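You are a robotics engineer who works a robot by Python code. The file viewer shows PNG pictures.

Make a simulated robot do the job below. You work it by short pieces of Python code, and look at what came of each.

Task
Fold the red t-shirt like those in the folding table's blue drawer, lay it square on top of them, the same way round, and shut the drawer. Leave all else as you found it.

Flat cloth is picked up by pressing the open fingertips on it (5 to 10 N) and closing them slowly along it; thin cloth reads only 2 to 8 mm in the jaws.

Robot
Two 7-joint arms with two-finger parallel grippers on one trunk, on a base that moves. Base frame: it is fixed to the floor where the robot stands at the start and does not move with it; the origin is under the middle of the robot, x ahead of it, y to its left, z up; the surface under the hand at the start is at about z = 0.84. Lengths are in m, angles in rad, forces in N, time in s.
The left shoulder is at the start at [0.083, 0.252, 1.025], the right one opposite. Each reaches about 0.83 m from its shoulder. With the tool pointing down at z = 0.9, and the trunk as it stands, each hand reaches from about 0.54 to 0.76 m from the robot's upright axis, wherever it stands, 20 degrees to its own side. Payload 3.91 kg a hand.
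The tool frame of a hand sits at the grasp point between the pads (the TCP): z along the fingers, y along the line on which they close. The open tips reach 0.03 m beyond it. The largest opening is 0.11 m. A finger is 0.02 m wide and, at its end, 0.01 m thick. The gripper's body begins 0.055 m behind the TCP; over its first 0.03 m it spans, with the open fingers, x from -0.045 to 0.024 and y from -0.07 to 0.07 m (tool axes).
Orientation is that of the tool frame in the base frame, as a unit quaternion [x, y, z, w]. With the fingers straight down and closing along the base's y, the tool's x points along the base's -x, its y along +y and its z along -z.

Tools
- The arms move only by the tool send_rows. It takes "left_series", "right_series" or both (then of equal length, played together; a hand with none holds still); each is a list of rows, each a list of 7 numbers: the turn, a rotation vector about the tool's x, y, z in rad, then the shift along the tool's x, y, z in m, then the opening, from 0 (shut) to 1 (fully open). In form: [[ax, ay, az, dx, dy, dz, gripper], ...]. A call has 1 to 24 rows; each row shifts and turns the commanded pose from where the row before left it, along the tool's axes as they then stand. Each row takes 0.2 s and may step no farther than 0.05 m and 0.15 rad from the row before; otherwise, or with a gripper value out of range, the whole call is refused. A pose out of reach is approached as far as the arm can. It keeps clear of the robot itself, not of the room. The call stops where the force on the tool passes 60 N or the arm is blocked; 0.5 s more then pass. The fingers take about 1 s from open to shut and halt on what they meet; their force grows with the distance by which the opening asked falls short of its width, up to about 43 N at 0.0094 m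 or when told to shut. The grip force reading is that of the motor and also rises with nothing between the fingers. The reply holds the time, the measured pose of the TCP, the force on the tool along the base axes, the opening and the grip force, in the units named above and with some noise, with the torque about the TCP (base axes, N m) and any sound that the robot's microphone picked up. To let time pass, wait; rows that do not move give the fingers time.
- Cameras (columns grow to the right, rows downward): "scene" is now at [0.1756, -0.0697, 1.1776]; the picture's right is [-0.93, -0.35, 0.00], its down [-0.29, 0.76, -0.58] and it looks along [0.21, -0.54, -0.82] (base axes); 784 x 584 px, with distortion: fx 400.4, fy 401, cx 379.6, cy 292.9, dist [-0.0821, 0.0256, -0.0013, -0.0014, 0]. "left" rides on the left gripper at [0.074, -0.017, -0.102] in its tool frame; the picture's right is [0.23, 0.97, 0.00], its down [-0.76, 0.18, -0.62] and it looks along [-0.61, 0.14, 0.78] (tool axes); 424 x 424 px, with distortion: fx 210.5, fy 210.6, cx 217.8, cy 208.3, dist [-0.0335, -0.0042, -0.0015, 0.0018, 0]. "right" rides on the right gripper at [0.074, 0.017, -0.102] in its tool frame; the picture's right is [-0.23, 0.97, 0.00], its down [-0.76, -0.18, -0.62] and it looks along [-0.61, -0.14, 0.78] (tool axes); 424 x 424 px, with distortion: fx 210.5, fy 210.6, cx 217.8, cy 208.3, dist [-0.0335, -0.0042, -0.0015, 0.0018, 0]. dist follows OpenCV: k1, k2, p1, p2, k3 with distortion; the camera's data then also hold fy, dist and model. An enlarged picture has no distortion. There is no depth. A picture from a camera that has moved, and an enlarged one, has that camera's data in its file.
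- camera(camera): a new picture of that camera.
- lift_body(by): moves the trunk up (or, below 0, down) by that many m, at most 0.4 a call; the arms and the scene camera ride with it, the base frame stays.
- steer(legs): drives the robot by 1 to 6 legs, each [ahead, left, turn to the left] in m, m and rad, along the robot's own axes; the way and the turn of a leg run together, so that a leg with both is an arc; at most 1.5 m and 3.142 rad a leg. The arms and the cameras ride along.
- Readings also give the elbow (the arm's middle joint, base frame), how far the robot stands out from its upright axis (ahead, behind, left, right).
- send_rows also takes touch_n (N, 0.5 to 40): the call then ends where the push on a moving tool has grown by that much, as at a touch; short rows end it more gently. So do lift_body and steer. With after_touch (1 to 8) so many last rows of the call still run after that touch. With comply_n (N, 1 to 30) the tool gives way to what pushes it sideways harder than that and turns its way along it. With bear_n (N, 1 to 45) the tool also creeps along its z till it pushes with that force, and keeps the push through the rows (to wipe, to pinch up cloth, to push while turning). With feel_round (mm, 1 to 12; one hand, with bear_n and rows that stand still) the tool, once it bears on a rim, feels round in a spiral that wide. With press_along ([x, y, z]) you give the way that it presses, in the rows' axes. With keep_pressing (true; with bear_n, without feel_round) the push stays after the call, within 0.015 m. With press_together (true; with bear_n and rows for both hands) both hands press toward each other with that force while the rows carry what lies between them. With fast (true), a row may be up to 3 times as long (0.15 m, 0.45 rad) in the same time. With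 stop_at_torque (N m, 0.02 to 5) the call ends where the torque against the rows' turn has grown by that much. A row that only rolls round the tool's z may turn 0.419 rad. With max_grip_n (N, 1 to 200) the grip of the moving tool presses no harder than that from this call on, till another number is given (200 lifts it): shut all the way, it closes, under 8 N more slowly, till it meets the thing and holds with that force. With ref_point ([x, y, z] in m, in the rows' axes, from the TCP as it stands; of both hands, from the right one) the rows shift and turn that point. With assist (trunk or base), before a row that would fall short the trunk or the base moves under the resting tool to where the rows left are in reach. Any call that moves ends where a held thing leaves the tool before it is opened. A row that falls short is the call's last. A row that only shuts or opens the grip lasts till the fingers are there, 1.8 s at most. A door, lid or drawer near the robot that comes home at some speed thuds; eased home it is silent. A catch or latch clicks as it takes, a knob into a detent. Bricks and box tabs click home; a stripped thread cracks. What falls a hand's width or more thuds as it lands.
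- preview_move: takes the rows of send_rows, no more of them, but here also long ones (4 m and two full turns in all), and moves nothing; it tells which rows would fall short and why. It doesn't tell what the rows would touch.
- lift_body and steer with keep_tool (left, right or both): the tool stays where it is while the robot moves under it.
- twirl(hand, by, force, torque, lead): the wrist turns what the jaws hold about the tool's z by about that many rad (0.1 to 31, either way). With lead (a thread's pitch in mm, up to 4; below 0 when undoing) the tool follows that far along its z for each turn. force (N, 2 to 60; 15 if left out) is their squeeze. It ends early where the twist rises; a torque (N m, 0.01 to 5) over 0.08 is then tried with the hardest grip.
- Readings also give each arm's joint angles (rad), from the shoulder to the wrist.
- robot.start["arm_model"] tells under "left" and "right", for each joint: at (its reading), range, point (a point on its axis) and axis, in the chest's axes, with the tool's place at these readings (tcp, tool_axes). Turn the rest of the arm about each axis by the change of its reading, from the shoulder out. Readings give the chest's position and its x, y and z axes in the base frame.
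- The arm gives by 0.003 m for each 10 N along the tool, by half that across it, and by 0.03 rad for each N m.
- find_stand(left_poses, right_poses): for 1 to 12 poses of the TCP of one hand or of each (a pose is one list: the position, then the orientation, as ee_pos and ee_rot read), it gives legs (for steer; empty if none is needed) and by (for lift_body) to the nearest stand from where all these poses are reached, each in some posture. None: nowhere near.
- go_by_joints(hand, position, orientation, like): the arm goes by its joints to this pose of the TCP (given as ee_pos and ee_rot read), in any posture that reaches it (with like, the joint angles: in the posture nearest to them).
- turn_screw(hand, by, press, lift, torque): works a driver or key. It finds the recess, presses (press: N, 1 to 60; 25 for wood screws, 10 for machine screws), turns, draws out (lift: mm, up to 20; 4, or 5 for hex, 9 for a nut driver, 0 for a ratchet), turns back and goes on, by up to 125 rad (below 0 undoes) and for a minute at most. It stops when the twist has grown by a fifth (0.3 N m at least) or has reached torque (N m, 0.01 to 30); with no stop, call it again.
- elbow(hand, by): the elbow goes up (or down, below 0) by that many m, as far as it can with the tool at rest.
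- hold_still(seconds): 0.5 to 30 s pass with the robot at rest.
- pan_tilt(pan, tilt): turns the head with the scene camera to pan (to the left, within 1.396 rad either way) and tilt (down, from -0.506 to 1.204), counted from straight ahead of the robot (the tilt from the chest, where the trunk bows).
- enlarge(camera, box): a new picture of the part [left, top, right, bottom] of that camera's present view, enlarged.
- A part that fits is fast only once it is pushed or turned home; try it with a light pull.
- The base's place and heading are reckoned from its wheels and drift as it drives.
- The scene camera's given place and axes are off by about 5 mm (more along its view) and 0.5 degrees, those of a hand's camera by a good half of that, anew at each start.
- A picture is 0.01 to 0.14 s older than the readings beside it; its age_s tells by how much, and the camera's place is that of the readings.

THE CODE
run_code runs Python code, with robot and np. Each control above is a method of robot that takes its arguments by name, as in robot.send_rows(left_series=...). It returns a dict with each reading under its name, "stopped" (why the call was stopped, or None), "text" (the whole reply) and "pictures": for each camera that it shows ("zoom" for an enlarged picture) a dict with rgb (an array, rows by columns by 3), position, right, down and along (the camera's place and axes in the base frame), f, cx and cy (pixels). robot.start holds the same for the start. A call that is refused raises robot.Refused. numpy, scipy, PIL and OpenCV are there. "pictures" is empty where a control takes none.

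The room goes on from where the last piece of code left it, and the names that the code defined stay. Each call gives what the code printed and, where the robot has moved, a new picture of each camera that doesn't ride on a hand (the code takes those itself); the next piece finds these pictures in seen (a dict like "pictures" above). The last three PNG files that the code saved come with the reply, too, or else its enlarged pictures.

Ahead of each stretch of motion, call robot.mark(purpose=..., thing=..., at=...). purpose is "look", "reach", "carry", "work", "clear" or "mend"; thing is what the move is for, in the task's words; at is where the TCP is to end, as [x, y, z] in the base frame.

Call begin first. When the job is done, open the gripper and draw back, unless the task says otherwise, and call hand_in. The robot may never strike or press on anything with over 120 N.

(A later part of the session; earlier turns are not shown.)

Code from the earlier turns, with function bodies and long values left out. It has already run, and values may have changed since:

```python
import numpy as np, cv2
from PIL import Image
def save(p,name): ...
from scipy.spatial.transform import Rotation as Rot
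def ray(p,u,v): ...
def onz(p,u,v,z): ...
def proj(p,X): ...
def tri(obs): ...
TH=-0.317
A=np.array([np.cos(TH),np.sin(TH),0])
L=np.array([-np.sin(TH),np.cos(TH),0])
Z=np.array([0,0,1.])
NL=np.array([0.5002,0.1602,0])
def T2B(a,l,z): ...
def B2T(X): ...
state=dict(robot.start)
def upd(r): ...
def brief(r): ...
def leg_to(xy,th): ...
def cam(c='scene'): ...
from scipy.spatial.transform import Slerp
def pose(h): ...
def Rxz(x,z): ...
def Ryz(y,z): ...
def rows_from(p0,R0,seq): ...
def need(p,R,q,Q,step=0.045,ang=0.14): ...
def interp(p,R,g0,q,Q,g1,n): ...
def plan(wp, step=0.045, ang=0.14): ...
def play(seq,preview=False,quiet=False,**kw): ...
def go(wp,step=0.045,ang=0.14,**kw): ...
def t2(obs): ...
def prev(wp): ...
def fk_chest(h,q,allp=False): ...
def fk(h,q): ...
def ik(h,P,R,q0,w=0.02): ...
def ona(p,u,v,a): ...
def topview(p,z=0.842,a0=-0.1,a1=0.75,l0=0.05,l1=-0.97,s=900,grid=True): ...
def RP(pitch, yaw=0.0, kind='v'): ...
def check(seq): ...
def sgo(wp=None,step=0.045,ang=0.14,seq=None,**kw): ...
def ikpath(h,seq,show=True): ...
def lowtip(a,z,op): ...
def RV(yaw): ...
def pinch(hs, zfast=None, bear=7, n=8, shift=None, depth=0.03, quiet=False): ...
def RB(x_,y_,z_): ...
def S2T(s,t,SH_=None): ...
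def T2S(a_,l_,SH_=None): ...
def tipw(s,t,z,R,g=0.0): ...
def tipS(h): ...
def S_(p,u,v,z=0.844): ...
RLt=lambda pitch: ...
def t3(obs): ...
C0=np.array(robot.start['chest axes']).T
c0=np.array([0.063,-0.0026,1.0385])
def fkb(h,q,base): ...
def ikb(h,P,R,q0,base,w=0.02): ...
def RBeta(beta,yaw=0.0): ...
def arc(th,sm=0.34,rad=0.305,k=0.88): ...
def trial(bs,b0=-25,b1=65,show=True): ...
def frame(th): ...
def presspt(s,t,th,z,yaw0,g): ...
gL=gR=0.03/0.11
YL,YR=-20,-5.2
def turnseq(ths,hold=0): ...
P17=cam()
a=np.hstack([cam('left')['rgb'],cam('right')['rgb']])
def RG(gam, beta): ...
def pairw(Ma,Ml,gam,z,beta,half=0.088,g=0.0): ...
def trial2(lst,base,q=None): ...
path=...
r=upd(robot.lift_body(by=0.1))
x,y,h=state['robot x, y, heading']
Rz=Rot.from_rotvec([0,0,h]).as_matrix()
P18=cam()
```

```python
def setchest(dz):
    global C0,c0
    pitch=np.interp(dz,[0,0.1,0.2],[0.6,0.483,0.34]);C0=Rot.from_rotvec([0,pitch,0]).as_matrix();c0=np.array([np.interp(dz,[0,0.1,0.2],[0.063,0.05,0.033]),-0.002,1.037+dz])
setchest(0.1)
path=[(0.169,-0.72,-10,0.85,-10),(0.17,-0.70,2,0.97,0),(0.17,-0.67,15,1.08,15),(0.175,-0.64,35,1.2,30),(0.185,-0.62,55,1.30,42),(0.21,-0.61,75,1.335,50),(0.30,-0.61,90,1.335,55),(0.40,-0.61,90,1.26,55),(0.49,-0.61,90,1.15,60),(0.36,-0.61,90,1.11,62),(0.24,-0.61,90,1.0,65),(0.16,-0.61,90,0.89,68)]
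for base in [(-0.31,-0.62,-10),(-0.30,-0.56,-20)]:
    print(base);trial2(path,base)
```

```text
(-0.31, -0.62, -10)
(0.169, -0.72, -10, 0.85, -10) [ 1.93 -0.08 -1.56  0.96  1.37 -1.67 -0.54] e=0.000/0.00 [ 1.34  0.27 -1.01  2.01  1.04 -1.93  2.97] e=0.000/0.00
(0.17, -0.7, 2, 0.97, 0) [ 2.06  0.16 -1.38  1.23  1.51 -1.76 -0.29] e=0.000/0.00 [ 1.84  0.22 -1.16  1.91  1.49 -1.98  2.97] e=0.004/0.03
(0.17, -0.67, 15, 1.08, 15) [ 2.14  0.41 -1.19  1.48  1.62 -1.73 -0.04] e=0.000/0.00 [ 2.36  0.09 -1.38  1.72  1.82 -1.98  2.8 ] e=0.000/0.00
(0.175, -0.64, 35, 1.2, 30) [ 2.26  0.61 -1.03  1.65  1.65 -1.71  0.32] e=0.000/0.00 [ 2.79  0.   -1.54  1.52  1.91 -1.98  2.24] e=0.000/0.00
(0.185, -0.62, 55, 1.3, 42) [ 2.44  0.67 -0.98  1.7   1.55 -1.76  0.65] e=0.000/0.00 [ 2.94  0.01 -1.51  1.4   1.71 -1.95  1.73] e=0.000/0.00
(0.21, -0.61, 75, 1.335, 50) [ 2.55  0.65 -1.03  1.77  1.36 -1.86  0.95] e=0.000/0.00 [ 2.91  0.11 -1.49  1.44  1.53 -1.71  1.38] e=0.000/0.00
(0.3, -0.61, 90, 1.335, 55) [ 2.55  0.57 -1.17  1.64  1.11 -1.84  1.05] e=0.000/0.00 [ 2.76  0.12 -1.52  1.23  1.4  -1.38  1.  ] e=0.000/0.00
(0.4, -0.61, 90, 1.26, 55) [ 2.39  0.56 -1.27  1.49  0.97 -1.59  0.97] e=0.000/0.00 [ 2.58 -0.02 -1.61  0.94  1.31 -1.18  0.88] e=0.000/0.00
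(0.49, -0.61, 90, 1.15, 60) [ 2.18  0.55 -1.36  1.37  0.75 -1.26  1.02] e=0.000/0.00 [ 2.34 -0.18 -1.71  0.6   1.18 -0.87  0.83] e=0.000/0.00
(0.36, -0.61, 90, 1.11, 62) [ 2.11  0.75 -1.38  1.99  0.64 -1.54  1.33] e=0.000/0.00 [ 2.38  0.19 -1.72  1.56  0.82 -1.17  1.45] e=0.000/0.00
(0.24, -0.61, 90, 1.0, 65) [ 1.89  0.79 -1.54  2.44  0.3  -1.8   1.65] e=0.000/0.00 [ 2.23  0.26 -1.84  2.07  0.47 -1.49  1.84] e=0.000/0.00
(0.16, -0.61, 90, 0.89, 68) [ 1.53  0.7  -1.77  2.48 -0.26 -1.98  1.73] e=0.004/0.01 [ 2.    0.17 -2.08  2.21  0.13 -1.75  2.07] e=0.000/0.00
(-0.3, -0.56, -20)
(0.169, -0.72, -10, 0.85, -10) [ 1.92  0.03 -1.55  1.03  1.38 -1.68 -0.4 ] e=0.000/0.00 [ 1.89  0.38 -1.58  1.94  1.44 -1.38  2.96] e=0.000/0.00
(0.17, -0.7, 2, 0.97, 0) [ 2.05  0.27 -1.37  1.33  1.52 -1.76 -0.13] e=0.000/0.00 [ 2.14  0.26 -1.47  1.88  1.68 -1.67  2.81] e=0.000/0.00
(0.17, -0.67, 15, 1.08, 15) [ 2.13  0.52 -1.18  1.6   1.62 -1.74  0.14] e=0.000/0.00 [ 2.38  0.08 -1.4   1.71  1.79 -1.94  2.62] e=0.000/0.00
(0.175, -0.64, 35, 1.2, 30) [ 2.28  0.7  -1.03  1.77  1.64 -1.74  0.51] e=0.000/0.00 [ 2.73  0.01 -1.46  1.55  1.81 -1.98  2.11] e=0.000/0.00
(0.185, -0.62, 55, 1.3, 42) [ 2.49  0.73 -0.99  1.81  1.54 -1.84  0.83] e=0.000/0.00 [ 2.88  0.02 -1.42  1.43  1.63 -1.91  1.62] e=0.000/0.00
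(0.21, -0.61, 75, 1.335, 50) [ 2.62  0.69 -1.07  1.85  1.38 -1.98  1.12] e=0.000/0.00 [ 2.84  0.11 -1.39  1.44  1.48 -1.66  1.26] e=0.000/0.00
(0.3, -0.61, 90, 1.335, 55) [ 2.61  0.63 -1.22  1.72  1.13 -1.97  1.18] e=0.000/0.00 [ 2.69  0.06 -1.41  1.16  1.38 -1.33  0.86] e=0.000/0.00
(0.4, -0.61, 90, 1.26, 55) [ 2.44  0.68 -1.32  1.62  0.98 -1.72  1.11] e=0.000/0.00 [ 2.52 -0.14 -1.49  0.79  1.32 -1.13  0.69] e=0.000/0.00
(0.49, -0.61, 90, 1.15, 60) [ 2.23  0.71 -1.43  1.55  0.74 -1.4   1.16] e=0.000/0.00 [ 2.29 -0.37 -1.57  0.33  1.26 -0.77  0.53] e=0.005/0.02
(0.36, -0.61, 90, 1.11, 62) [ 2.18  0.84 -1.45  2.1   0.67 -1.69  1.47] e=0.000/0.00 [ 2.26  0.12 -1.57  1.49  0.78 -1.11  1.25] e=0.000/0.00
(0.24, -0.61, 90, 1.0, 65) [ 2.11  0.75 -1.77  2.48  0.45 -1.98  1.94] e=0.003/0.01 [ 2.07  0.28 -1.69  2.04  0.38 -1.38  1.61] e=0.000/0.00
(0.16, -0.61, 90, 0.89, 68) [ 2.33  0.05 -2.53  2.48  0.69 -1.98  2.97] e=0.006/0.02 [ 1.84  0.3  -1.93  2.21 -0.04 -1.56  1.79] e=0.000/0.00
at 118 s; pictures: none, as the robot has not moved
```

```python
FLIP=Rot.from_rotvec([0,0,np.pi])
def pairw(Ma,Ml,gam,z,beta,half=0.088,g=0.0):
    a=np.radians(gam);n=np.array([np.cos(a),np.sin(a)]);o={}
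    for h,sg in (('left',1),('right',-1)):
        R=RG(gam,beta)*(FLIP if h=='right' else Rot.identity())
        q=np.array([Ma,Ml])+sg*half*n;o[h]=(T2B(q[0],q[1],z)-R.apply([0,0,0.03]),R,g)
    return o
for base in [(-0.33,-0.66,0),(-0.33,-0.63,-6)]:
    print(base);trial2(path,base,q={'left':np.array([2.0,0.0,-1.5,1.1,1.4,-1.7,-0.4]),'right':np.array([1.9,0.4,-1.5,2.0,1.4,-1.4,0.0])})
```

```text
(-0.33, -0.66, 0)
(0.169, -0.72, -10, 0.85, -10) [ 1.94 -0.33 -1.58  0.59  1.35 -1.62 -0.82] e=0.000/0.00 [ 1.85  0.5  -1.55  2.05  1.36 -1.41  0.15] e=0.000/0.00
(0.17, -0.7, 2, 0.97, 0) [ 2.08 -0.06 -1.39  0.94  1.49 -1.73 -0.54] e=0.000/0.00 [ 2.09  0.37 -1.42  1.95  1.67 -1.71 -0.02] e=0.000/0.00
(0.17, -0.67, 15, 1.08, 15) [ 2.16  0.21 -1.2   1.22  1.6  -1.72 -0.27] e=0.000/0.00 [ 2.37  0.17 -1.41  1.72  1.85 -1.98 -0.24] e=0.000/0.00
(0.175, -0.64, 35, 1.2, 30) [ 2.26  0.42 -1.04  1.42  1.63 -1.68  0.1 ] e=0.000/0.00 [ 2.83  0.05 -1.64  1.5   1.97 -1.98 -0.83] e=0.000/0.00
(0.185, -0.62, 55, 1.3, 42) [ 2.4   0.52 -0.98  1.51  1.53 -1.68  0.44] e=0.000/0.00 [ 2.94  0.06 -1.58  1.4   1.72 -1.98 -1.34] e=0.004/0.03
(0.21, -0.61, 75, 1.335, 50) [ 2.49  0.53 -1.02  1.61  1.33 -1.73  0.78] e=0.000/0.00 [ 2.94  0.16 -1.57  1.43  1.54 -1.77 -1.7 ] e=0.000/0.00
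(0.3, -0.61, 90, 1.335, 55) [ 2.5   0.42 -1.16  1.45  1.09 -1.69  0.9 ] e=0.000/0.00 [ 2.79  0.2  -1.61  1.27  1.39 -1.43 -2.06] e=0.000/0.00
(0.4, -0.61, 90, 1.26, 55) [ 2.36  0.36 -1.24  1.23  0.97 -1.43  0.81] e=0.000/0.00 [ 2.61  0.11 -1.69  1.02  1.3  -1.23 -2.16] e=0.000/0.00
(0.49, -0.61, 90, 1.15, 60) [ 2.17  0.28 -1.33  1.02  0.8  -1.09  0.82] e=0.000/0.00 [ 2.37 -0.   -1.8   0.76  1.13 -0.93 -2.14] e=0.000/0.00
(0.36, -0.61, 90, 1.11, 62) [ 2.07  0.57 -1.33  1.78  0.63 -1.38  1.19] e=0.000/0.00 [ 2.44  0.29 -1.81  1.61  0.84 -1.23 -1.6 ] e=0.000/0.00
(0.24, -0.61, 90, 1.0, 65) [ 1.84  0.71 -1.46  2.27  0.29 -1.59  1.49] e=0.000/0.00 [ 2.3   0.31 -1.92  2.09  0.54 -1.56 -1.19] e=0.000/0.00
(0.16, -0.61, 90, 0.89, 68) [ 1.58  0.71 -1.72  2.39 -0.19 -1.7   1.66] e=0.000/0.00 [ 2.06  0.18 -2.13  2.2   0.25 -1.84 -0.94] e=0.000/0.00
(-0.33, -0.63, -6)
(0.169, -0.72, -10, 0.85, -10) [ 1.94 -0.23 -1.57  0.69  1.36 -1.63 -0.71] e=0.000/0.00 [ 1.86  0.46 -1.55  1.99  1.38 -1.41  0.03] e=0.000/0.00
(0.17, -0.7, 2, 0.97, 0) [ 2.08  0.04 -1.39  1.03  1.5  -1.74 -0.44] e=0.000/0.00 [ 2.1   0.33 -1.43  1.91  1.66 -1.7  -0.13] e=0.000/0.00
(0.17, -0.67, 15, 1.08, 15) [ 2.15  0.3  -1.2   1.31  1.61 -1.72 -0.17] e=0.000/0.00 [ 2.36  0.13 -1.4   1.69  1.82 -1.98 -0.35] e=0.000/0.00
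(0.175, -0.64, 35, 1.2, 30) [ 2.26  0.51 -1.04  1.51  1.62 -1.69  0.2 ] e=0.000/0.00 [ 2.79  0.03 -1.59  1.49  1.9  -1.98 -0.9 ] e=0.000/0.00
(0.185, -0.62, 55, 1.3, 42) [ 2.42  0.58 -0.99  1.59  1.52 -1.71  0.54] e=0.000/0.00 [ 2.94  0.03 -1.56  1.37  1.7  -1.95 -1.42] e=0.000/0.00
(0.21, -0.61, 75, 1.335, 50) [ 2.52  0.59 -1.04  1.67  1.32 -1.79  0.86] e=0.000/0.00 [ 2.92  0.14 -1.55  1.41  1.53 -1.71 -1.77] e=0.000/0.00
(0.3, -0.61, 90, 1.335, 55) [ 2.53  0.49 -1.17  1.52  1.08 -1.76  0.97] e=0.000/0.00 [ 2.77  0.15 -1.58  1.2   1.4  -1.37 -2.14] e=0.000/0.00
(0.4, -0.61, 90, 1.26, 55) [ 2.37  0.45 -1.26  1.33  0.96 -1.5   0.89] e=0.000/0.00 [ 2.58  0.01 -1.65  0.9   1.32 -1.17 -2.27] e=0.000/0.00
(0.49, -0.61, 90, 1.15, 60) [ 2.17  0.41 -1.35  1.16  0.76 -1.17  0.92] e=0.000/0.00 [ 2.33 -0.16 -1.74  0.54  1.21 -0.86 -2.33] e=0.000/0.00
(0.36, -0.61, 90, 1.11, 62) [ 2.09  0.65 -1.36  1.85  0.63 -1.46  1.26] e=0.000/0.00 [ 2.39  0.23 -1.76  1.54  0.82 -1.17 -1.69] e=0.000/0.00
(0.24, -0.61, 90, 1.0, 65) [ 1.87  0.74 -1.5   2.33  0.3  -1.69  1.57] e=0.000/0.00 [ 2.24  0.3  -1.87  2.05  0.48 -1.49 -1.28] e=0.000/0.00
(0.16, -0.61, 90, 0.89, 68) [ 1.62  0.7  -1.79  2.43 -0.17 -1.84  1.75] e=0.000/0.00 [ 2.02  0.21 -2.08  2.19  0.16 -1.75 -1.05] e=0.000/0.00
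at 118 s; pictures: none, as the robot has not moved
```

```python
gP=0.042/0.11
hov=pairw(0.169,-0.7195,-10,0.892,-10,half=0.104,g=gP)
robot.mark(purpose="reach", thing="red t-shirt's shoulders", at=(hov['right'][0]-Z*0.042).tolist())
r=upd(robot.steer(legs=[leg_to(T2B(-0.33,-0.635,0),TH+np.radians(-6))]));brief(r)
upd(robot.pan_tilt(pan=0.0,tilt=0.85))
def midR(h,f): return Slerp([0,1],Rot.concatenate([pose(h)[1],hov[h][1]]))(f)
wp={'left':[(T2B(0.255,-0.615,0.965),midR('left',0.45),0.33),(hov['left'][0]+Z*0.03+L*0.025,midR('left',0.88),gP),hov['left']],
    'right':[(T2B(0.11,-0.795,0.965),midR('right',0.45),0.33),(hov['right'][0]+Z*0.03-L*0.02,midR('right',0.88),gP),hov['right']]}
r=sgo(wp)
P19=cam();PL5=cam('left');PR6=cam('right');save(PL5,'l1.png');save(PR6,'r1.png')
```

```text
t 120.7 stopped: None
  left T [ 0.1789 -0.5507  0.9728] F [0.0, 0.0, 0.3] open 0.0297 grip 0.0 q [1.738, 0.511, -1.049, 1.796, 1.368, -1.977, 0.913]
  right T [ 0.1935 -0.7757  0.9683] F [0.2, 0.0, -0.1] open 0.0297 grip 0.0 q [1.768, 0.304, -1.065, 1.55, 1.264, -1.96, 0.944]
  base [-0.0113, -0.3412, -0.425] chest [0.0322, -0.3624, 1.136]
t 125.2 stopped: None
  left T [ 0.2704 -0.7425  0.9217] F [0.0, 0.3, 0.2] open 0.0426 grip 0.0 q [1.995, -0.258, -1.499, 0.586, 1.346, -1.695, -0.803]
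  right T [ 0.0647 -0.7057  0.922 ] F [0.1, -0.1, 0.1] open 0.0426 grip 0.0 q [1.784, 0.415, -1.347, 2.049, 1.384, -1.606, 0.08]
   left joints allow a turn about the tool's z of [2.094, -3.84]
   right joints allow a turn about the tool's z of [2.967, -2.967]
  base [-0.0114, -0.3415, -0.425] chest [0.0318, -0.3627, 1.1369]
at 125 s; pictures: scene, l1.png, r1.png
```

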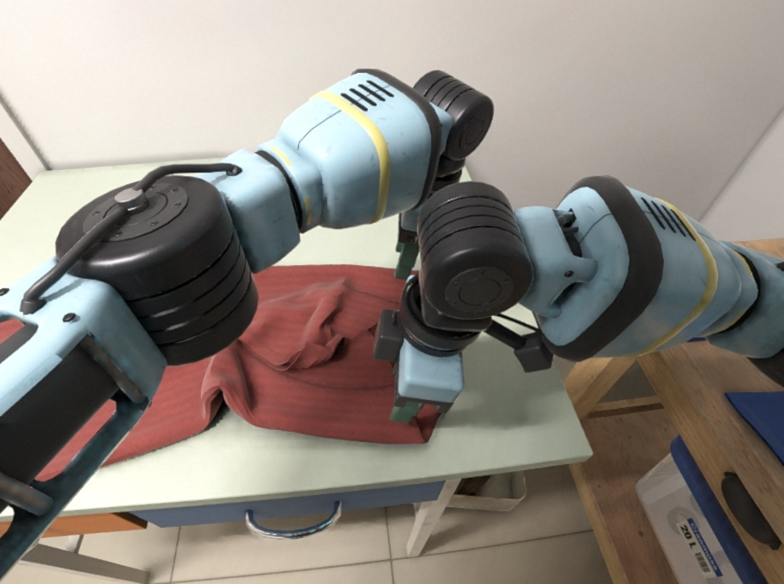

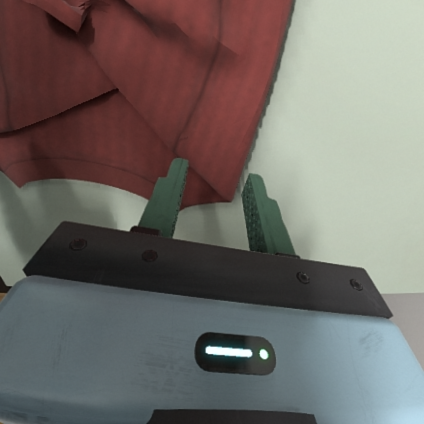

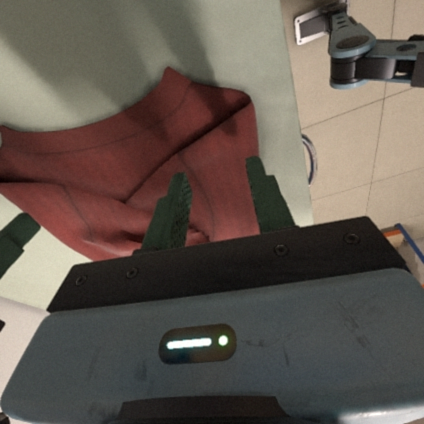

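```python
def tv_marks(p,pts,z,a0,a1,l0,l1,s):
    im=topview(p,z=z,s=s,a0=a0,a1=a1,l0=l0,l1=l1).copy()
    for poly in pts:
        q=np.array([[(l0-l)*s,(a1-a)*s] for a,l in poly]).astype(np.int32);cv2.polylines(im,[q],True,(255,255,0),1)
    return im
def fingers(p,R,op):
    out=[]
    for sg in(-1,1):
        out.append([B2T(p+R.apply([x_,sg*y_,0.03]))[:2] for x_,y_ in[(-.009,op/2),(.009,op/2),(.009,op/2+.01),(-.009,op/2+.01)]])
    return out
fl=fingers(*pose('left'),0.0426)+fingers(*pose('right'),0.0426)
a=tv_marks(PL5,fl,0.849,-0.02,0.34,-0.6,-0.84,2000);b=tv_marks(PR6,fl,0.849,-0.02,0.34,-0.6,-0.84,2000)
Image.fromarray(np.hstack([a,b])).save('top.png')
```

```text
at 125 s; pictures: top.png
```

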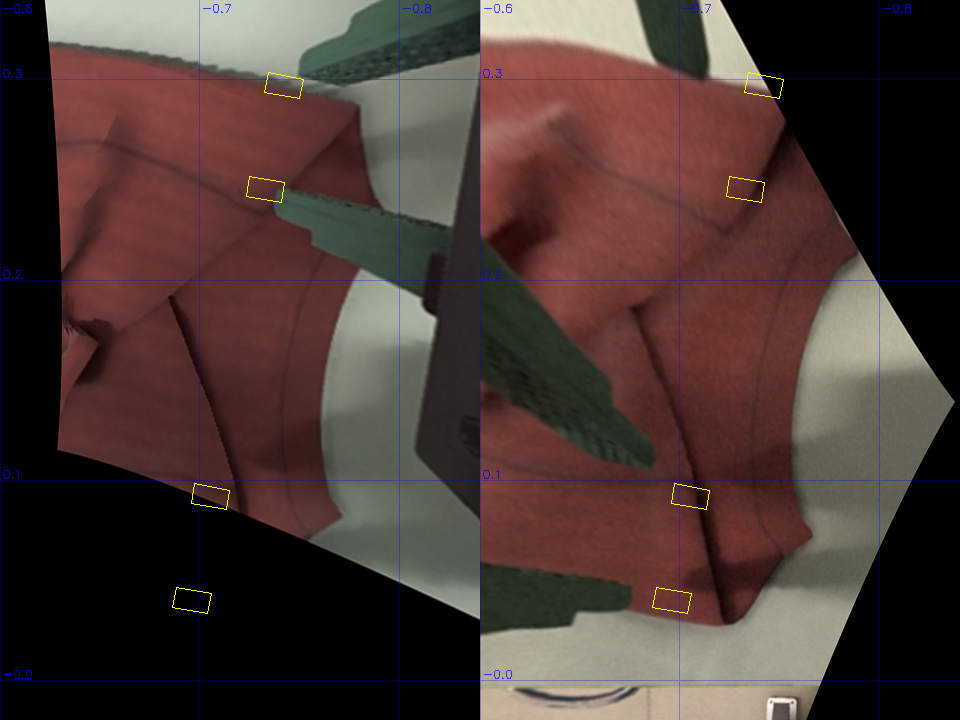

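```python
g36=0.036/0.11
nv=np.cos(np.radians(-10))*A+np.sin(np.radians(-10))*L
tg={'left':(0.272,-0.731),'right':(0.058,-0.696)}
wp={h:[(T2B(*tg[h],0.868)-hov[h][1].apply([0,0,0.03]),hov[h][1],g36),(T2B(*tg[h],0.857)-hov[h][1].apply([0,0,0.03]),hov[h][1],g36)] for h in tg}
robot.mark(purpose="reach", thing="red t-shirt's shoulders", at=(wp['right'][-1][0]-Z*0.01).tolist())
r=sgo(wp,step=0.02,quiet=True)
r=pinch(['left','right'],shift={'left':-nv*0.0135,'right':nv*0.0135},n=8,depth=0.021,bear=8)
robot.enlarge(camera='left',box=[130,100,310,280]);robot.enlarge(camera='right',box=[130,90,310,270])
```

```text
t 127.5 stopped: stopped in row 3 (left hand): the force on the tool changed by as much as was asked; the commanded pose now lies on the row's line, as far along as the tool got
  left T [ 0.2699 -0.7365  0.8785] F [-0.1, 0.0, 2.0] open 0.0356 grip 0.1 q [1.922, -0.232, -1.515, 0.625, 1.299, -1.635, -0.782]
  right T [ 0.0566 -0.7017  0.8764] F [0.1, -0.2, 0.7] open 0.0356 grip 0.1 q [1.719, 0.419, -1.424, 2.051, 1.286, -1.541, 0.086]
   left joints allow a turn about the tool's z of [2.094, -3.84]
   right joints allow a turn about the tool's z of [3.142, -3.142]
   stopped in row 3 (left hand) the force on the tool changed by as much as was asked; the commanded pose now lies on the row's line, as far along as the tool got
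  base [-0.0114, -0.3415, -0.425] chest [0.0314, -0.3631, 1.1359]
t 130.4 stopped: None
  left T [ 0.2575 -0.7326  0.8768] F [1.0, -1.7, 6.9] open 0.0053 grip 9.2 q [1.908, -0.168, -1.508, 0.77, 1.293, -1.655, -0.698]
  right T [ 0.0696 -0.7019  0.8745] F [-1.9, 1.3, 8.3] open 0.0063 grip 4.8 q [1.717, 0.414, -1.417, 1.998, 1.299, -1.531, 0.035]
   left_mean force [1.98, -0.97, 8.18]
   right_mean force [-1.91, 1.17, 7.92]
   left joints allow a turn about the tool's z of [2.269, -3.84]
   right joints allow a turn about the tool's z of [3.142, -2.967]
  base [-0.0114, -0.3415, -0.425] chest [0.031, -0.3629, 1.136]
at 131 s; pictures: scene, 215_zoom.png, 216_zoom.png
```

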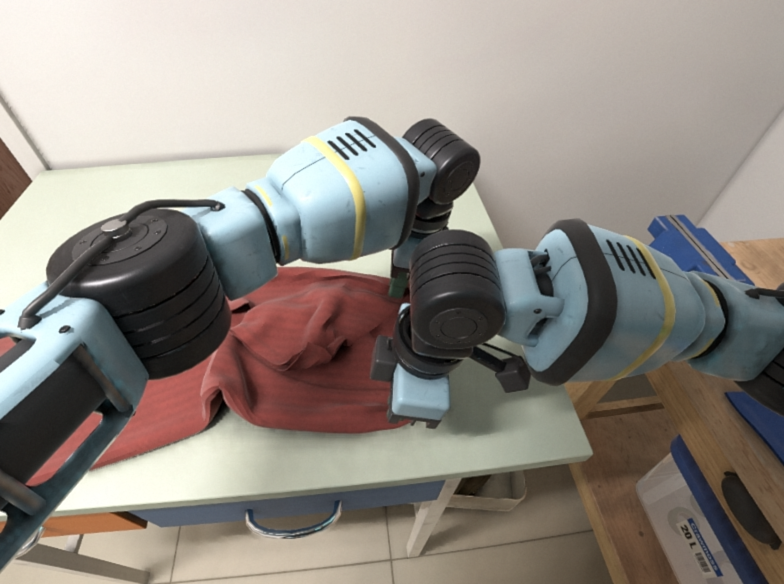

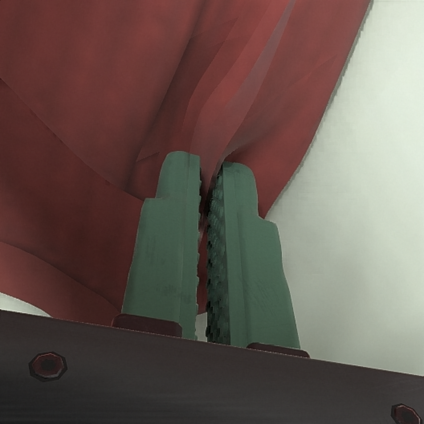

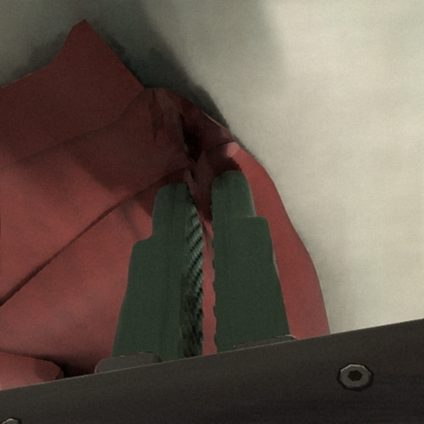

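```python
def tipT(h):
    p,R=pose(h);return B2T(p+R.apply([0,0,0.03]))
tl,tr=tipT('left'),tipT('right');print(tl,tr,np.linalg.norm(tl-tr))
HALF=float(np.linalg.norm((tl-tr)[:2])/2)
def pairs(lst,**kw):
    o={'left':[],'right':[]}
    for w in lst:
        pw=pairw(*w,half=HALF,**kw)
        for h in o:o[h].append(pw[h])
    return o
robot.mark(purpose="mend", thing="red t-shirt", at=pairw(0.21,-0.61,75,1.335,50,half=HALF)['right'][0].tolist())
r=sgo(pairs([(0.164,-0.712,-9,0.858,-10),(0.166,-0.708,-6,0.89,-7),(0.168,-0.70,0,0.95,0)]),step=0.025,ang=0.07)
save(cam('left'),'l1.png');save(cam('right'),'r1.png')
```

```text
[ 0.2586 -0.7277  0.8472] [ 0.0702 -0.6966  0.845 ] 0.19094967947582667
t 133.4 stopped: None
  left T [ 0.2637 -0.7005  0.9765] F [0.6, -0.4, 0.2] open 0.005 grip 7.6 q [2.004, 0.03, -1.321, 1.014, 1.395, -1.759, -0.508]
  right T [ 0.0731 -0.7003  0.9765] F [0.2, -0.2, -0.4] open 0.0033 grip 43.0 q [2.005, 0.298, -1.396, 1.927, 1.578, -1.74, -0.052]
   left joints allow a turn about the tool's z of [2.443, -3.491]
   right joints allow a turn about the tool's z of [2.967, -2.793]
  base [-0.0114, -0.3416, -0.425] chest [0.032, -0.3637, 1.1353]
at 134 s; pictures: scene, l1.png, r1.png
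```

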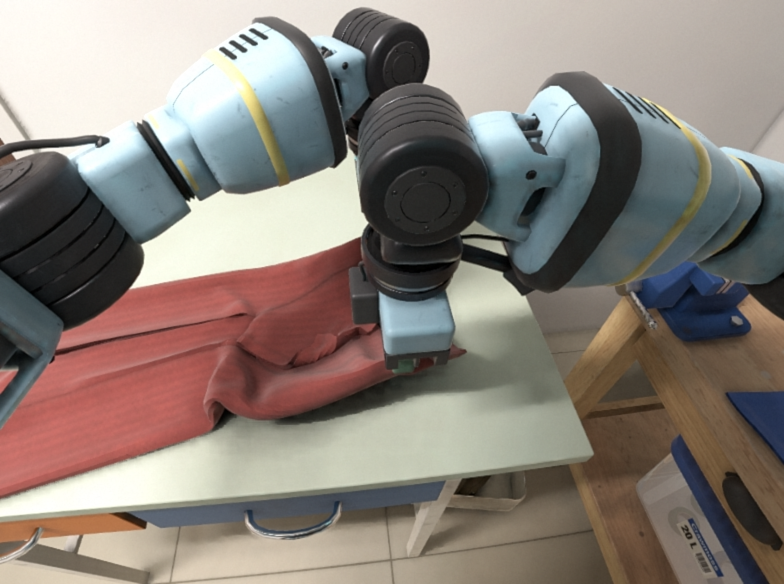

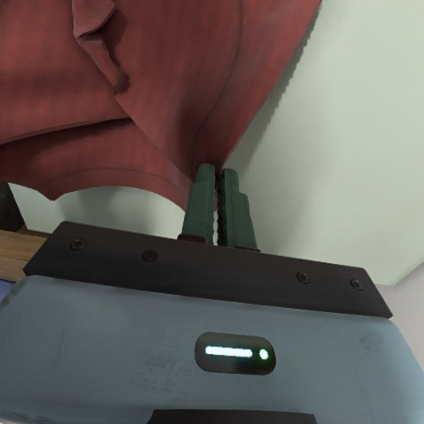

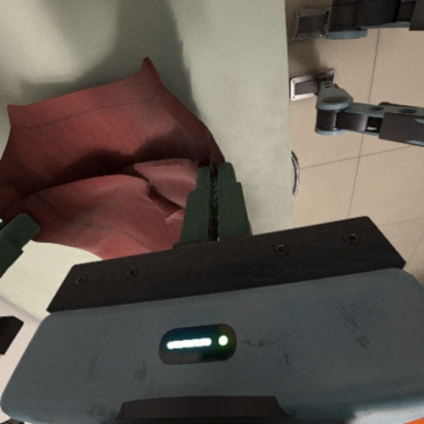

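```python
a=cam('left');b=cam('right');c=cam()
print(t2([(a,51,200),(b,147,57),(c,466,351)]), t2([(b,147,57),(c,466,351)]))
print(tipT('left'),tipT('right'))
robot.enlarge(camera='left',box=[110,80,310,280]);robot.enlarge(camera='right',box=[90,40,300,250]);robot.enlarge(camera='scene',box=[190,220,490,444])
```

```text
(array([ 0.1054, -0.7823,  0.9104]), array([-2.8, -2.7, -5.8, -5.7, -1.1,  0.1])) (array([ 0.0988, -0.779 ,  0.9225]), array([ 0.6, -2. , -0.9, -0.6]))
[ 0.2636 -0.7003  0.9465] [ 0.0733 -0.7004  0.9465]
at 138 s; pictures: 226_zoom.png, 227_zoom.png, 228_zoom.png
```

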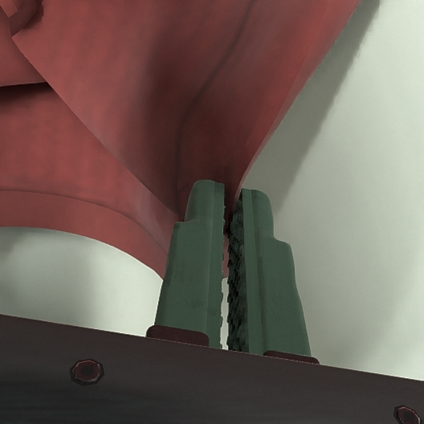

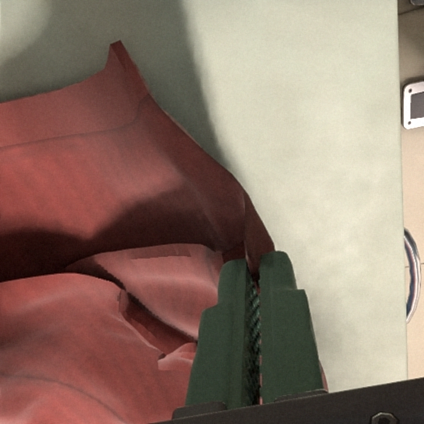

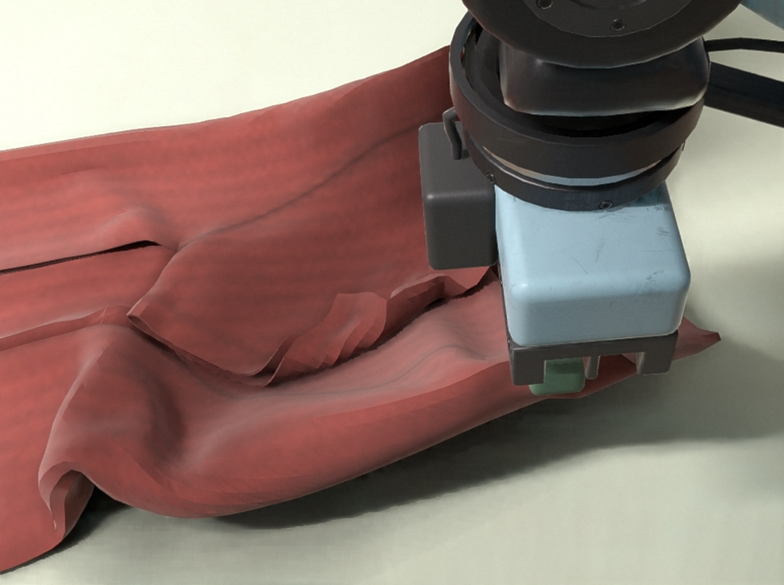

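```python
def pairw(Ma,Ml,gam,z,beta,fwd=0.0,half=0.12,g=0.0):
    a=np.radians(gam);n=np.array([np.cos(a),np.sin(a)]);o={}
    for h,sg in (('left',1),('right',-1)):
        R=Rot.from_rotvec(-L*np.radians(fwd))*RG(gam,beta)*(FLIP if h=='right' else Rot.identity())
        q=np.array([Ma,Ml])+sg*half*n;o[h]=(T2B(q[0],q[1],z)-R.apply([0,0,0.03]),R,g)
    return o
print(B2T(NL+pairw(0,0,0,1,0,20)['left'][1].apply([0,0,1])))
HALF=0.12
s=plan(pairs([(0.17,-0.69,5,1.01,5,4),(0.172,-0.668,13,1.10,14,9),(0.175,-0.64,24,1.19,24,14),(0.178,-0.618,35,1.27,32,17)]),step=0.03,ang=0.08)
print(len(s['left']),check(s))
r=sgo(seq=s)
save(cam('left'),'l1.png');save(cam('right'),'r1.png')
```

```text
[ 0.342  -0.     -0.9397]
15 right hand would fall short: row 10, 11, 12, 13, 14, 15 (row 10: the arm would meet the robot's body; short by 0.021 m and 0.07 rad; the last pose is in reach with the trunk moved by 0.1 m; with assist the robot looks for a place from which the rows are in reach)
NOT RUN: right hand would fall short: row 10, 11, 12, 13, 14, 15 (row 10: the arm would meet the robot's body; short by 0.021 m and 0.07 rad; the last pose is in reach with the trunk moved by 0.1 m; with assist the robot looks for a place from which the rows are in reach)
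Traceback (most recent call last):
  File "code70", line 11, in <module>
    r=sgo(seq=s)
  File "code24", line 10, in sgo
    print('NOT RUN:',t);raise RuntimeError('preview')
                        ^^^^^^^^^^^^^^^^^^^^^^^^^^^^^
RuntimeError: preview
at 141 s; pictures: scene
```

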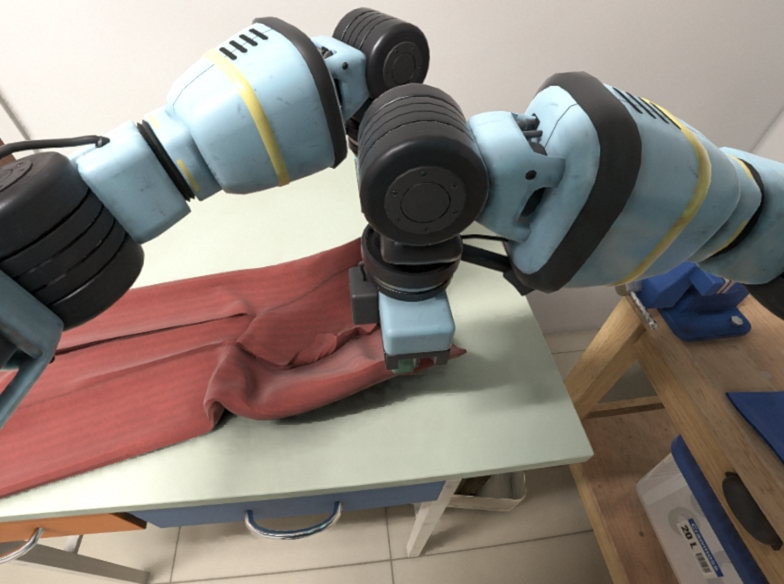

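```python
cands={
'a':[(0.17,-0.69,7,1.01,3,2),(0.18,-0.675,20,1.10,10,5),(0.19,-0.655,35,1.19,20,8),(0.195,-0.64,48,1.27,30,8)],
'b':[(0.175,-0.69,9,1.01,3,2),(0.19,-0.68,24,1.10,10,5),(0.205,-0.665,40,1.19,22,8),(0.21,-0.65,52,1.27,33,8)],
'c':[(0.175,-0.69,9,1.01,5,0),(0.19,-0.68,24,1.10,15,0),(0.205,-0.665,40,1.19,28,0),(0.21,-0.65,52,1.27,40,0)],
}
rest=[(0.215,-0.635,68,1.32,46,4),(0.24,-0.625,82,1.335,52,0),(0.30,-0.62,90,1.335,55,0)]
for k,c_ in cands.items():
    s=plan(pairs(c_+rest),step=0.045,ang=0.12);print(k,len(s['left']),check(s))
```

```text
a 20 right hand would fall short: row 8, 9, 10, 11, 12, 13, 14, 15 (row 8: the arm would meet the robot's body; short by 0.01 m and 0.035 rad; another posture of the arm reaches the last pose; with assist the robot looks for a place from which the rows are in reach)
b 20 right hand would fall short: row 10, 11, 12, 13, 14, 15 (row 10: the arm would meet the robot's body; short by 0.026 m and 0.087 rad; another posture of the arm reaches the last pose; with assist the robot looks for a place from which the rows are in reach)
c 19 right hand would fall short: row 9, 10, 11, 12, 13, 14 (row 9: the arm would meet the robot's body; short by 0.016 m and 0.07 rad; another posture of the arm reaches the last pose; with assist the robot looks for a place from which the rows are in reach)
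at 144 s; pictures: scene
```

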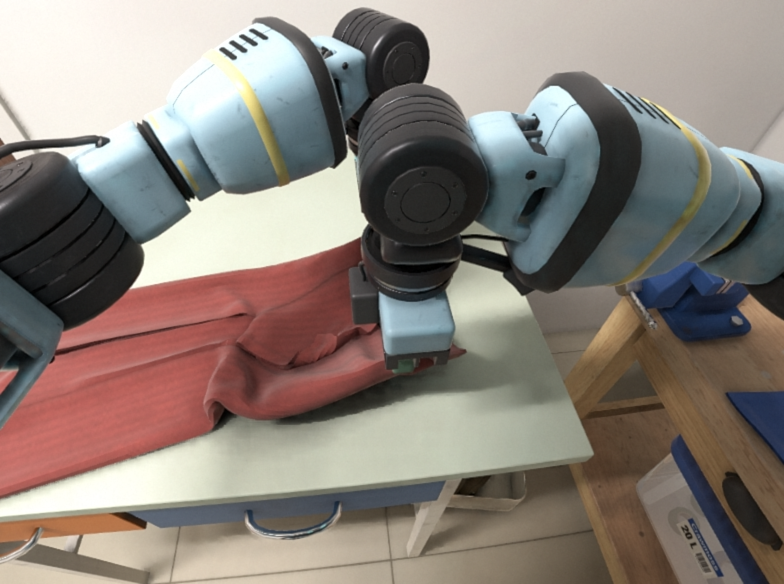

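```python
r=sgo(pairs([(0.172,-0.69,6,1.0,3,3),(0.18,-0.675,15,1.05,8,6)]),step=0.03,ang=0.08)
r=upd(robot.lift_body(by=0.12));brief(r)
print(r['chest axes'],r['trunk travel left (down, up)'],r['stands out'])
x,y,h=state['robot x, y, heading'];Rz=Rot.from_rotvec([0,0,h]).as_matrix()
print(Rz.T@(np.array(r['chest position'])-[x,y,0]),Rz.T@np.array(r['chest axes']).T, tipT('left'),tipT('right'))
save(cam('left'),'l1.png');save(cam('right'),'r1.png')
```

```text
t 148.7 stopped: None
  left T [ 0.2915 -0.6393  1.0795] F [-0.1, -0.1, -0.5] open 0.0043 grip 5.4 q [2.124, 0.239, -1.223, 1.18, 1.438, -1.744, -0.278]
  right T [ 0.0599 -0.7016  1.0785] F [0.2, 0.1, -1.0] open 0.0033 grip 43.2 q [2.402, 0.253, -1.485, 1.92, 1.812, -1.747, -0.262]
   left joints allow a turn about the tool's z of [2.618, -3.316]
   right joints allow a turn about the tool's z of [3.491, -2.793]
  base [-0.0114, -0.3415, -0.425] chest [0.0317, -0.363, 1.1357]
t 150.9 stopped: None
  left T [ 0.2931 -0.6395  1.1963] F [0.2, -0.2, 0.3] open 0.0043 grip 5.0 q [1.689, 0.002, -0.871, 0.738, 1.016, -1.81, -0.599]
  right T [ 0.0627 -0.7024  1.1971] F [0.3, 0.2, -0.3] open 0.0033 grip 42.6 q [1.819, 0.211, -1.309, 1.742, 1.562, -1.95, -0.426]
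  base [-0.0113, -0.3416, -0.425] chest [-0.0228, -0.3383, 1.2597]
[[0.9019, -0.4088, -0.1395], [0.4128, 0.9108, 0.0], [0.1271, -0.0576, 0.9902]] [-0.511, 0.004] [0.67, 0.28, 0.32, 0.36]
[-0.0118 -0.0017  1.2597] [[ 0.9902  0.0005  0.1395]
 [-0.0006  1.     -0.0001]
 [-0.1395  0.      0.9902]] [ 0.2971 -0.6435  1.1668] [ 0.0668 -0.7065  1.1677]
at 152 s; pictures: scene, l1.png, r1.png
```

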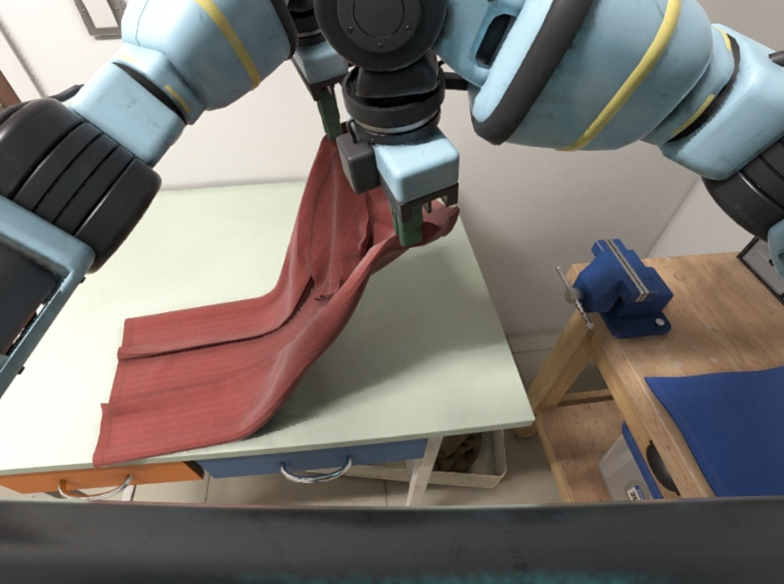

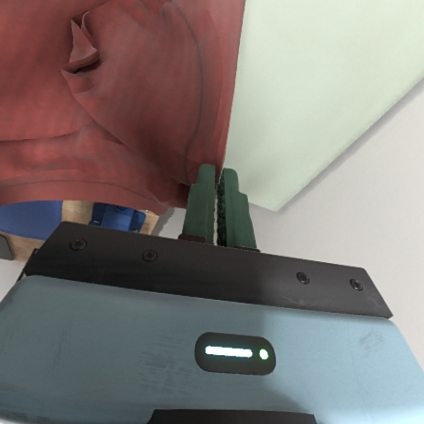

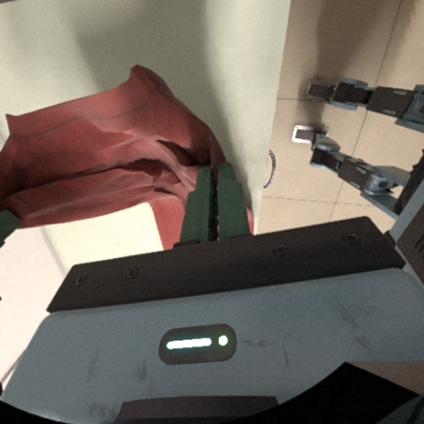

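```python
P20=cam()
Image.fromarray(topview(P20,z=0.848,s=1100,a0=-0.1,a1=0.7)).save('top.png')
cands={
'a':[(0.185,-0.66,27,1.22,18,10),(0.19,-0.64,42,1.27,30,10),(0.195,-0.625,57,1.31,40,8),(0.205,-0.615,72,1.335,48,4),(0.23,-0.61,85,1.34,54,0),(0.29,-0.61,93,1.34,58,0),(0.36,-0.61,92,1.30,62,0)],
}
for k,c_ in cands.items():
    s=plan(pairs(c_),step=0.045,ang=0.12);print(k,len(s['left']),check(s))
print(state['left_opening'],state['left_grip_force'])
```

```text
a 18 every row is in reach
0.0043 5.0
at 152 s; pictures: scene, top.png
```

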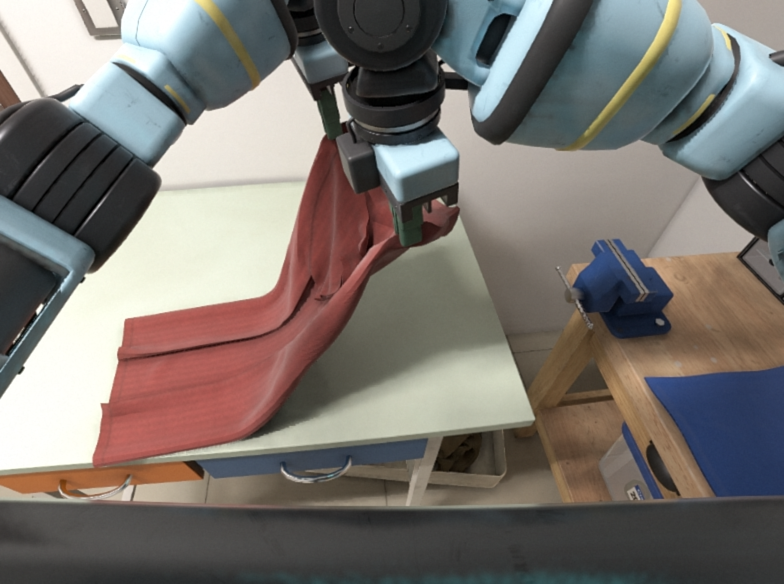

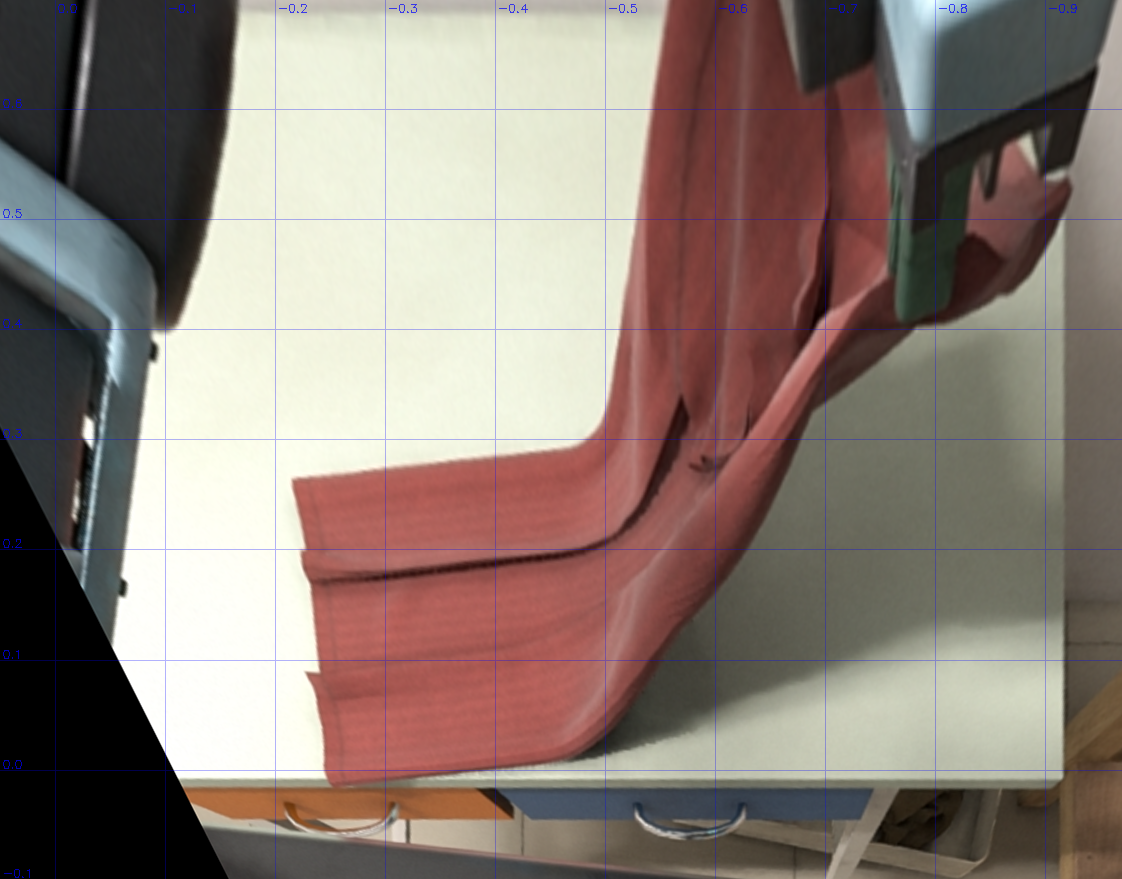

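```python
r=sgo(pairs([(0.18,-0.655,25,1.225,17,10),(0.182,-0.63,38,1.28,28,10),(0.185,-0.612,50,1.325,37,9),(0.19,-0.603,60,1.35,43,7)]),step=0.025,ang=0.07)
P21=cam()
Image.fromarray(topview(P21,z=0.848,s=1100,a0=-0.1,a1=0.6)).save('top.png')
```

```text
t 155.9 stopped: None
  left T [ 0.2264 -0.4899  1.3722] F [0.0, 0.0, -0.7] open 0.0043 grip 4.6 q [1.599, 0.555, -0.593, 1.726, 1.038, -1.77, 0.368]
  right T [ 0.1078 -0.6966  1.3715] F [0.5, 0.0, -0.9] open 0.0033 grip 42.9 q [2.546, 0.113, -1.761, 1.637, 1.557, -1.651, -1.297]
   left joints allow a turn about the tool's z of [3.491, -2.793]
   right joints allow a turn about the tool's z of [4.363, -1.571]
  base [-0.0114, -0.3415, -0.425] chest [-0.0246, -0.3377, 1.2601]
at 156 s; pictures: scene, top.png
```

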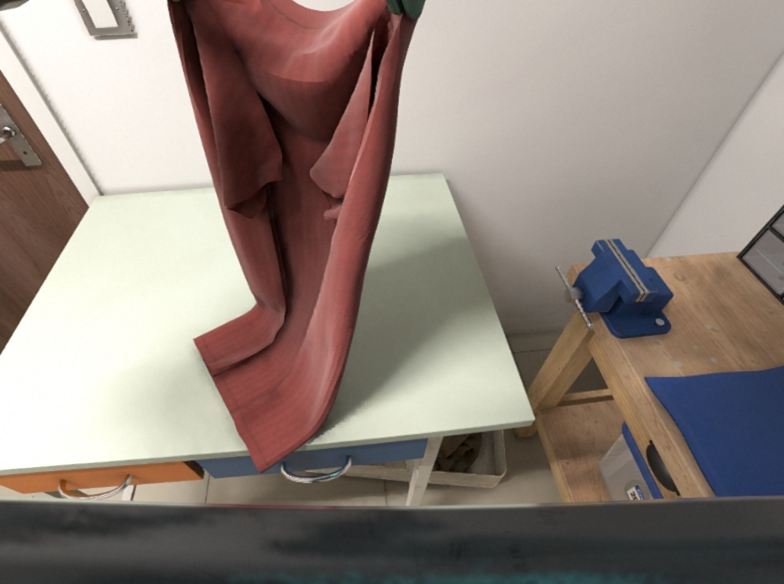

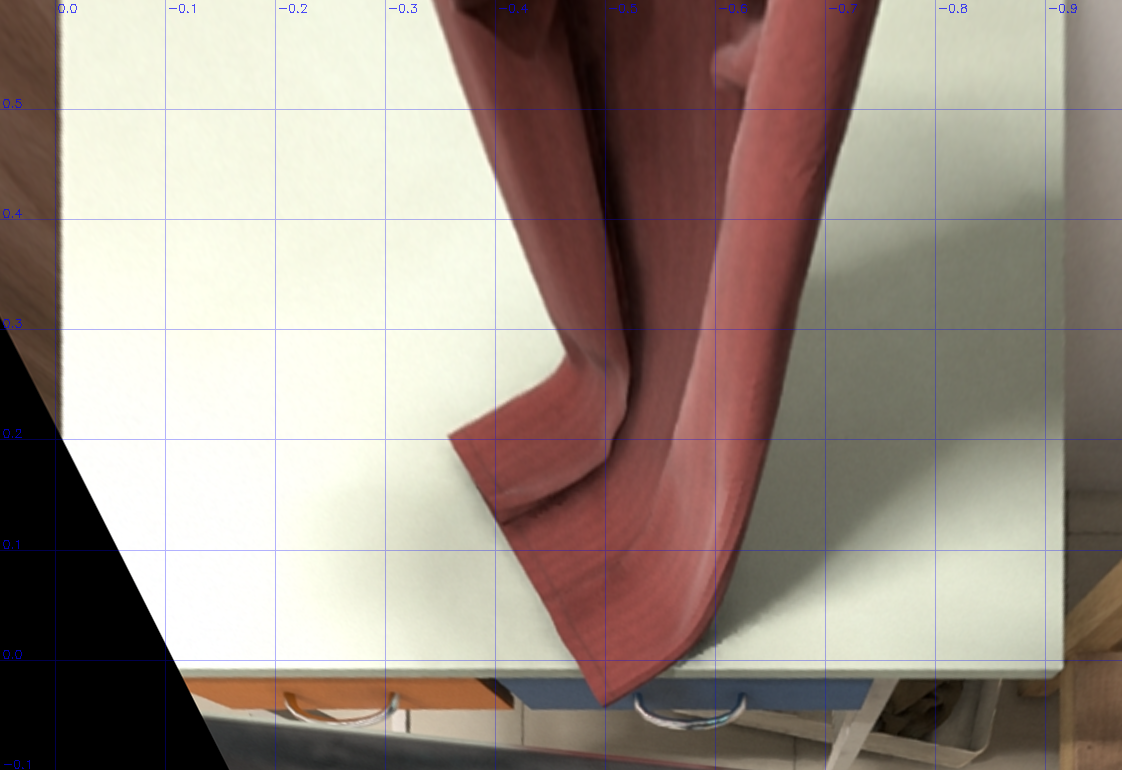

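```python
r=sgo(pairs([(0.192,-0.592,73,1.362,48,4),(0.195,-0.582,87,1.368,52,0),(0.198,-0.572,100,1.37,54,0),(0.2,-0.562,112,1.37,54,0)]),step=0.025,ang=0.06)
P22=cam()
Image.fromarray(topview(P22,z=0.848,s=1100,a0=-0.1,a1=0.6)).save('top.png')
```

```text
t 161.1 stopped: None
  left T [ 0.1322 -0.4603  1.3883] F [0.0, -0.3, -0.3] open 0.0026 grip 43.3 q [2.246, 0.686, -1.403, 1.998, 1.19, -2.007, 1.56]
  right T [ 0.222  -0.6829  1.3879] F [0.0, 0.1, -0.9] open 0.0033 grip 42.4 q [2.29, 0.311, -1.649, 1.468, 1.463, -1.018, -2.307]
   left joints allow a turn about the tool's z of [4.538, -1.396]
   right joints allow a turn about the tool's z of [5.411, -0.698]
  base [-0.0114, -0.3415, -0.425] chest [-0.0253, -0.337, 1.2602]
at 162 s; pictures: scene, top.png
```

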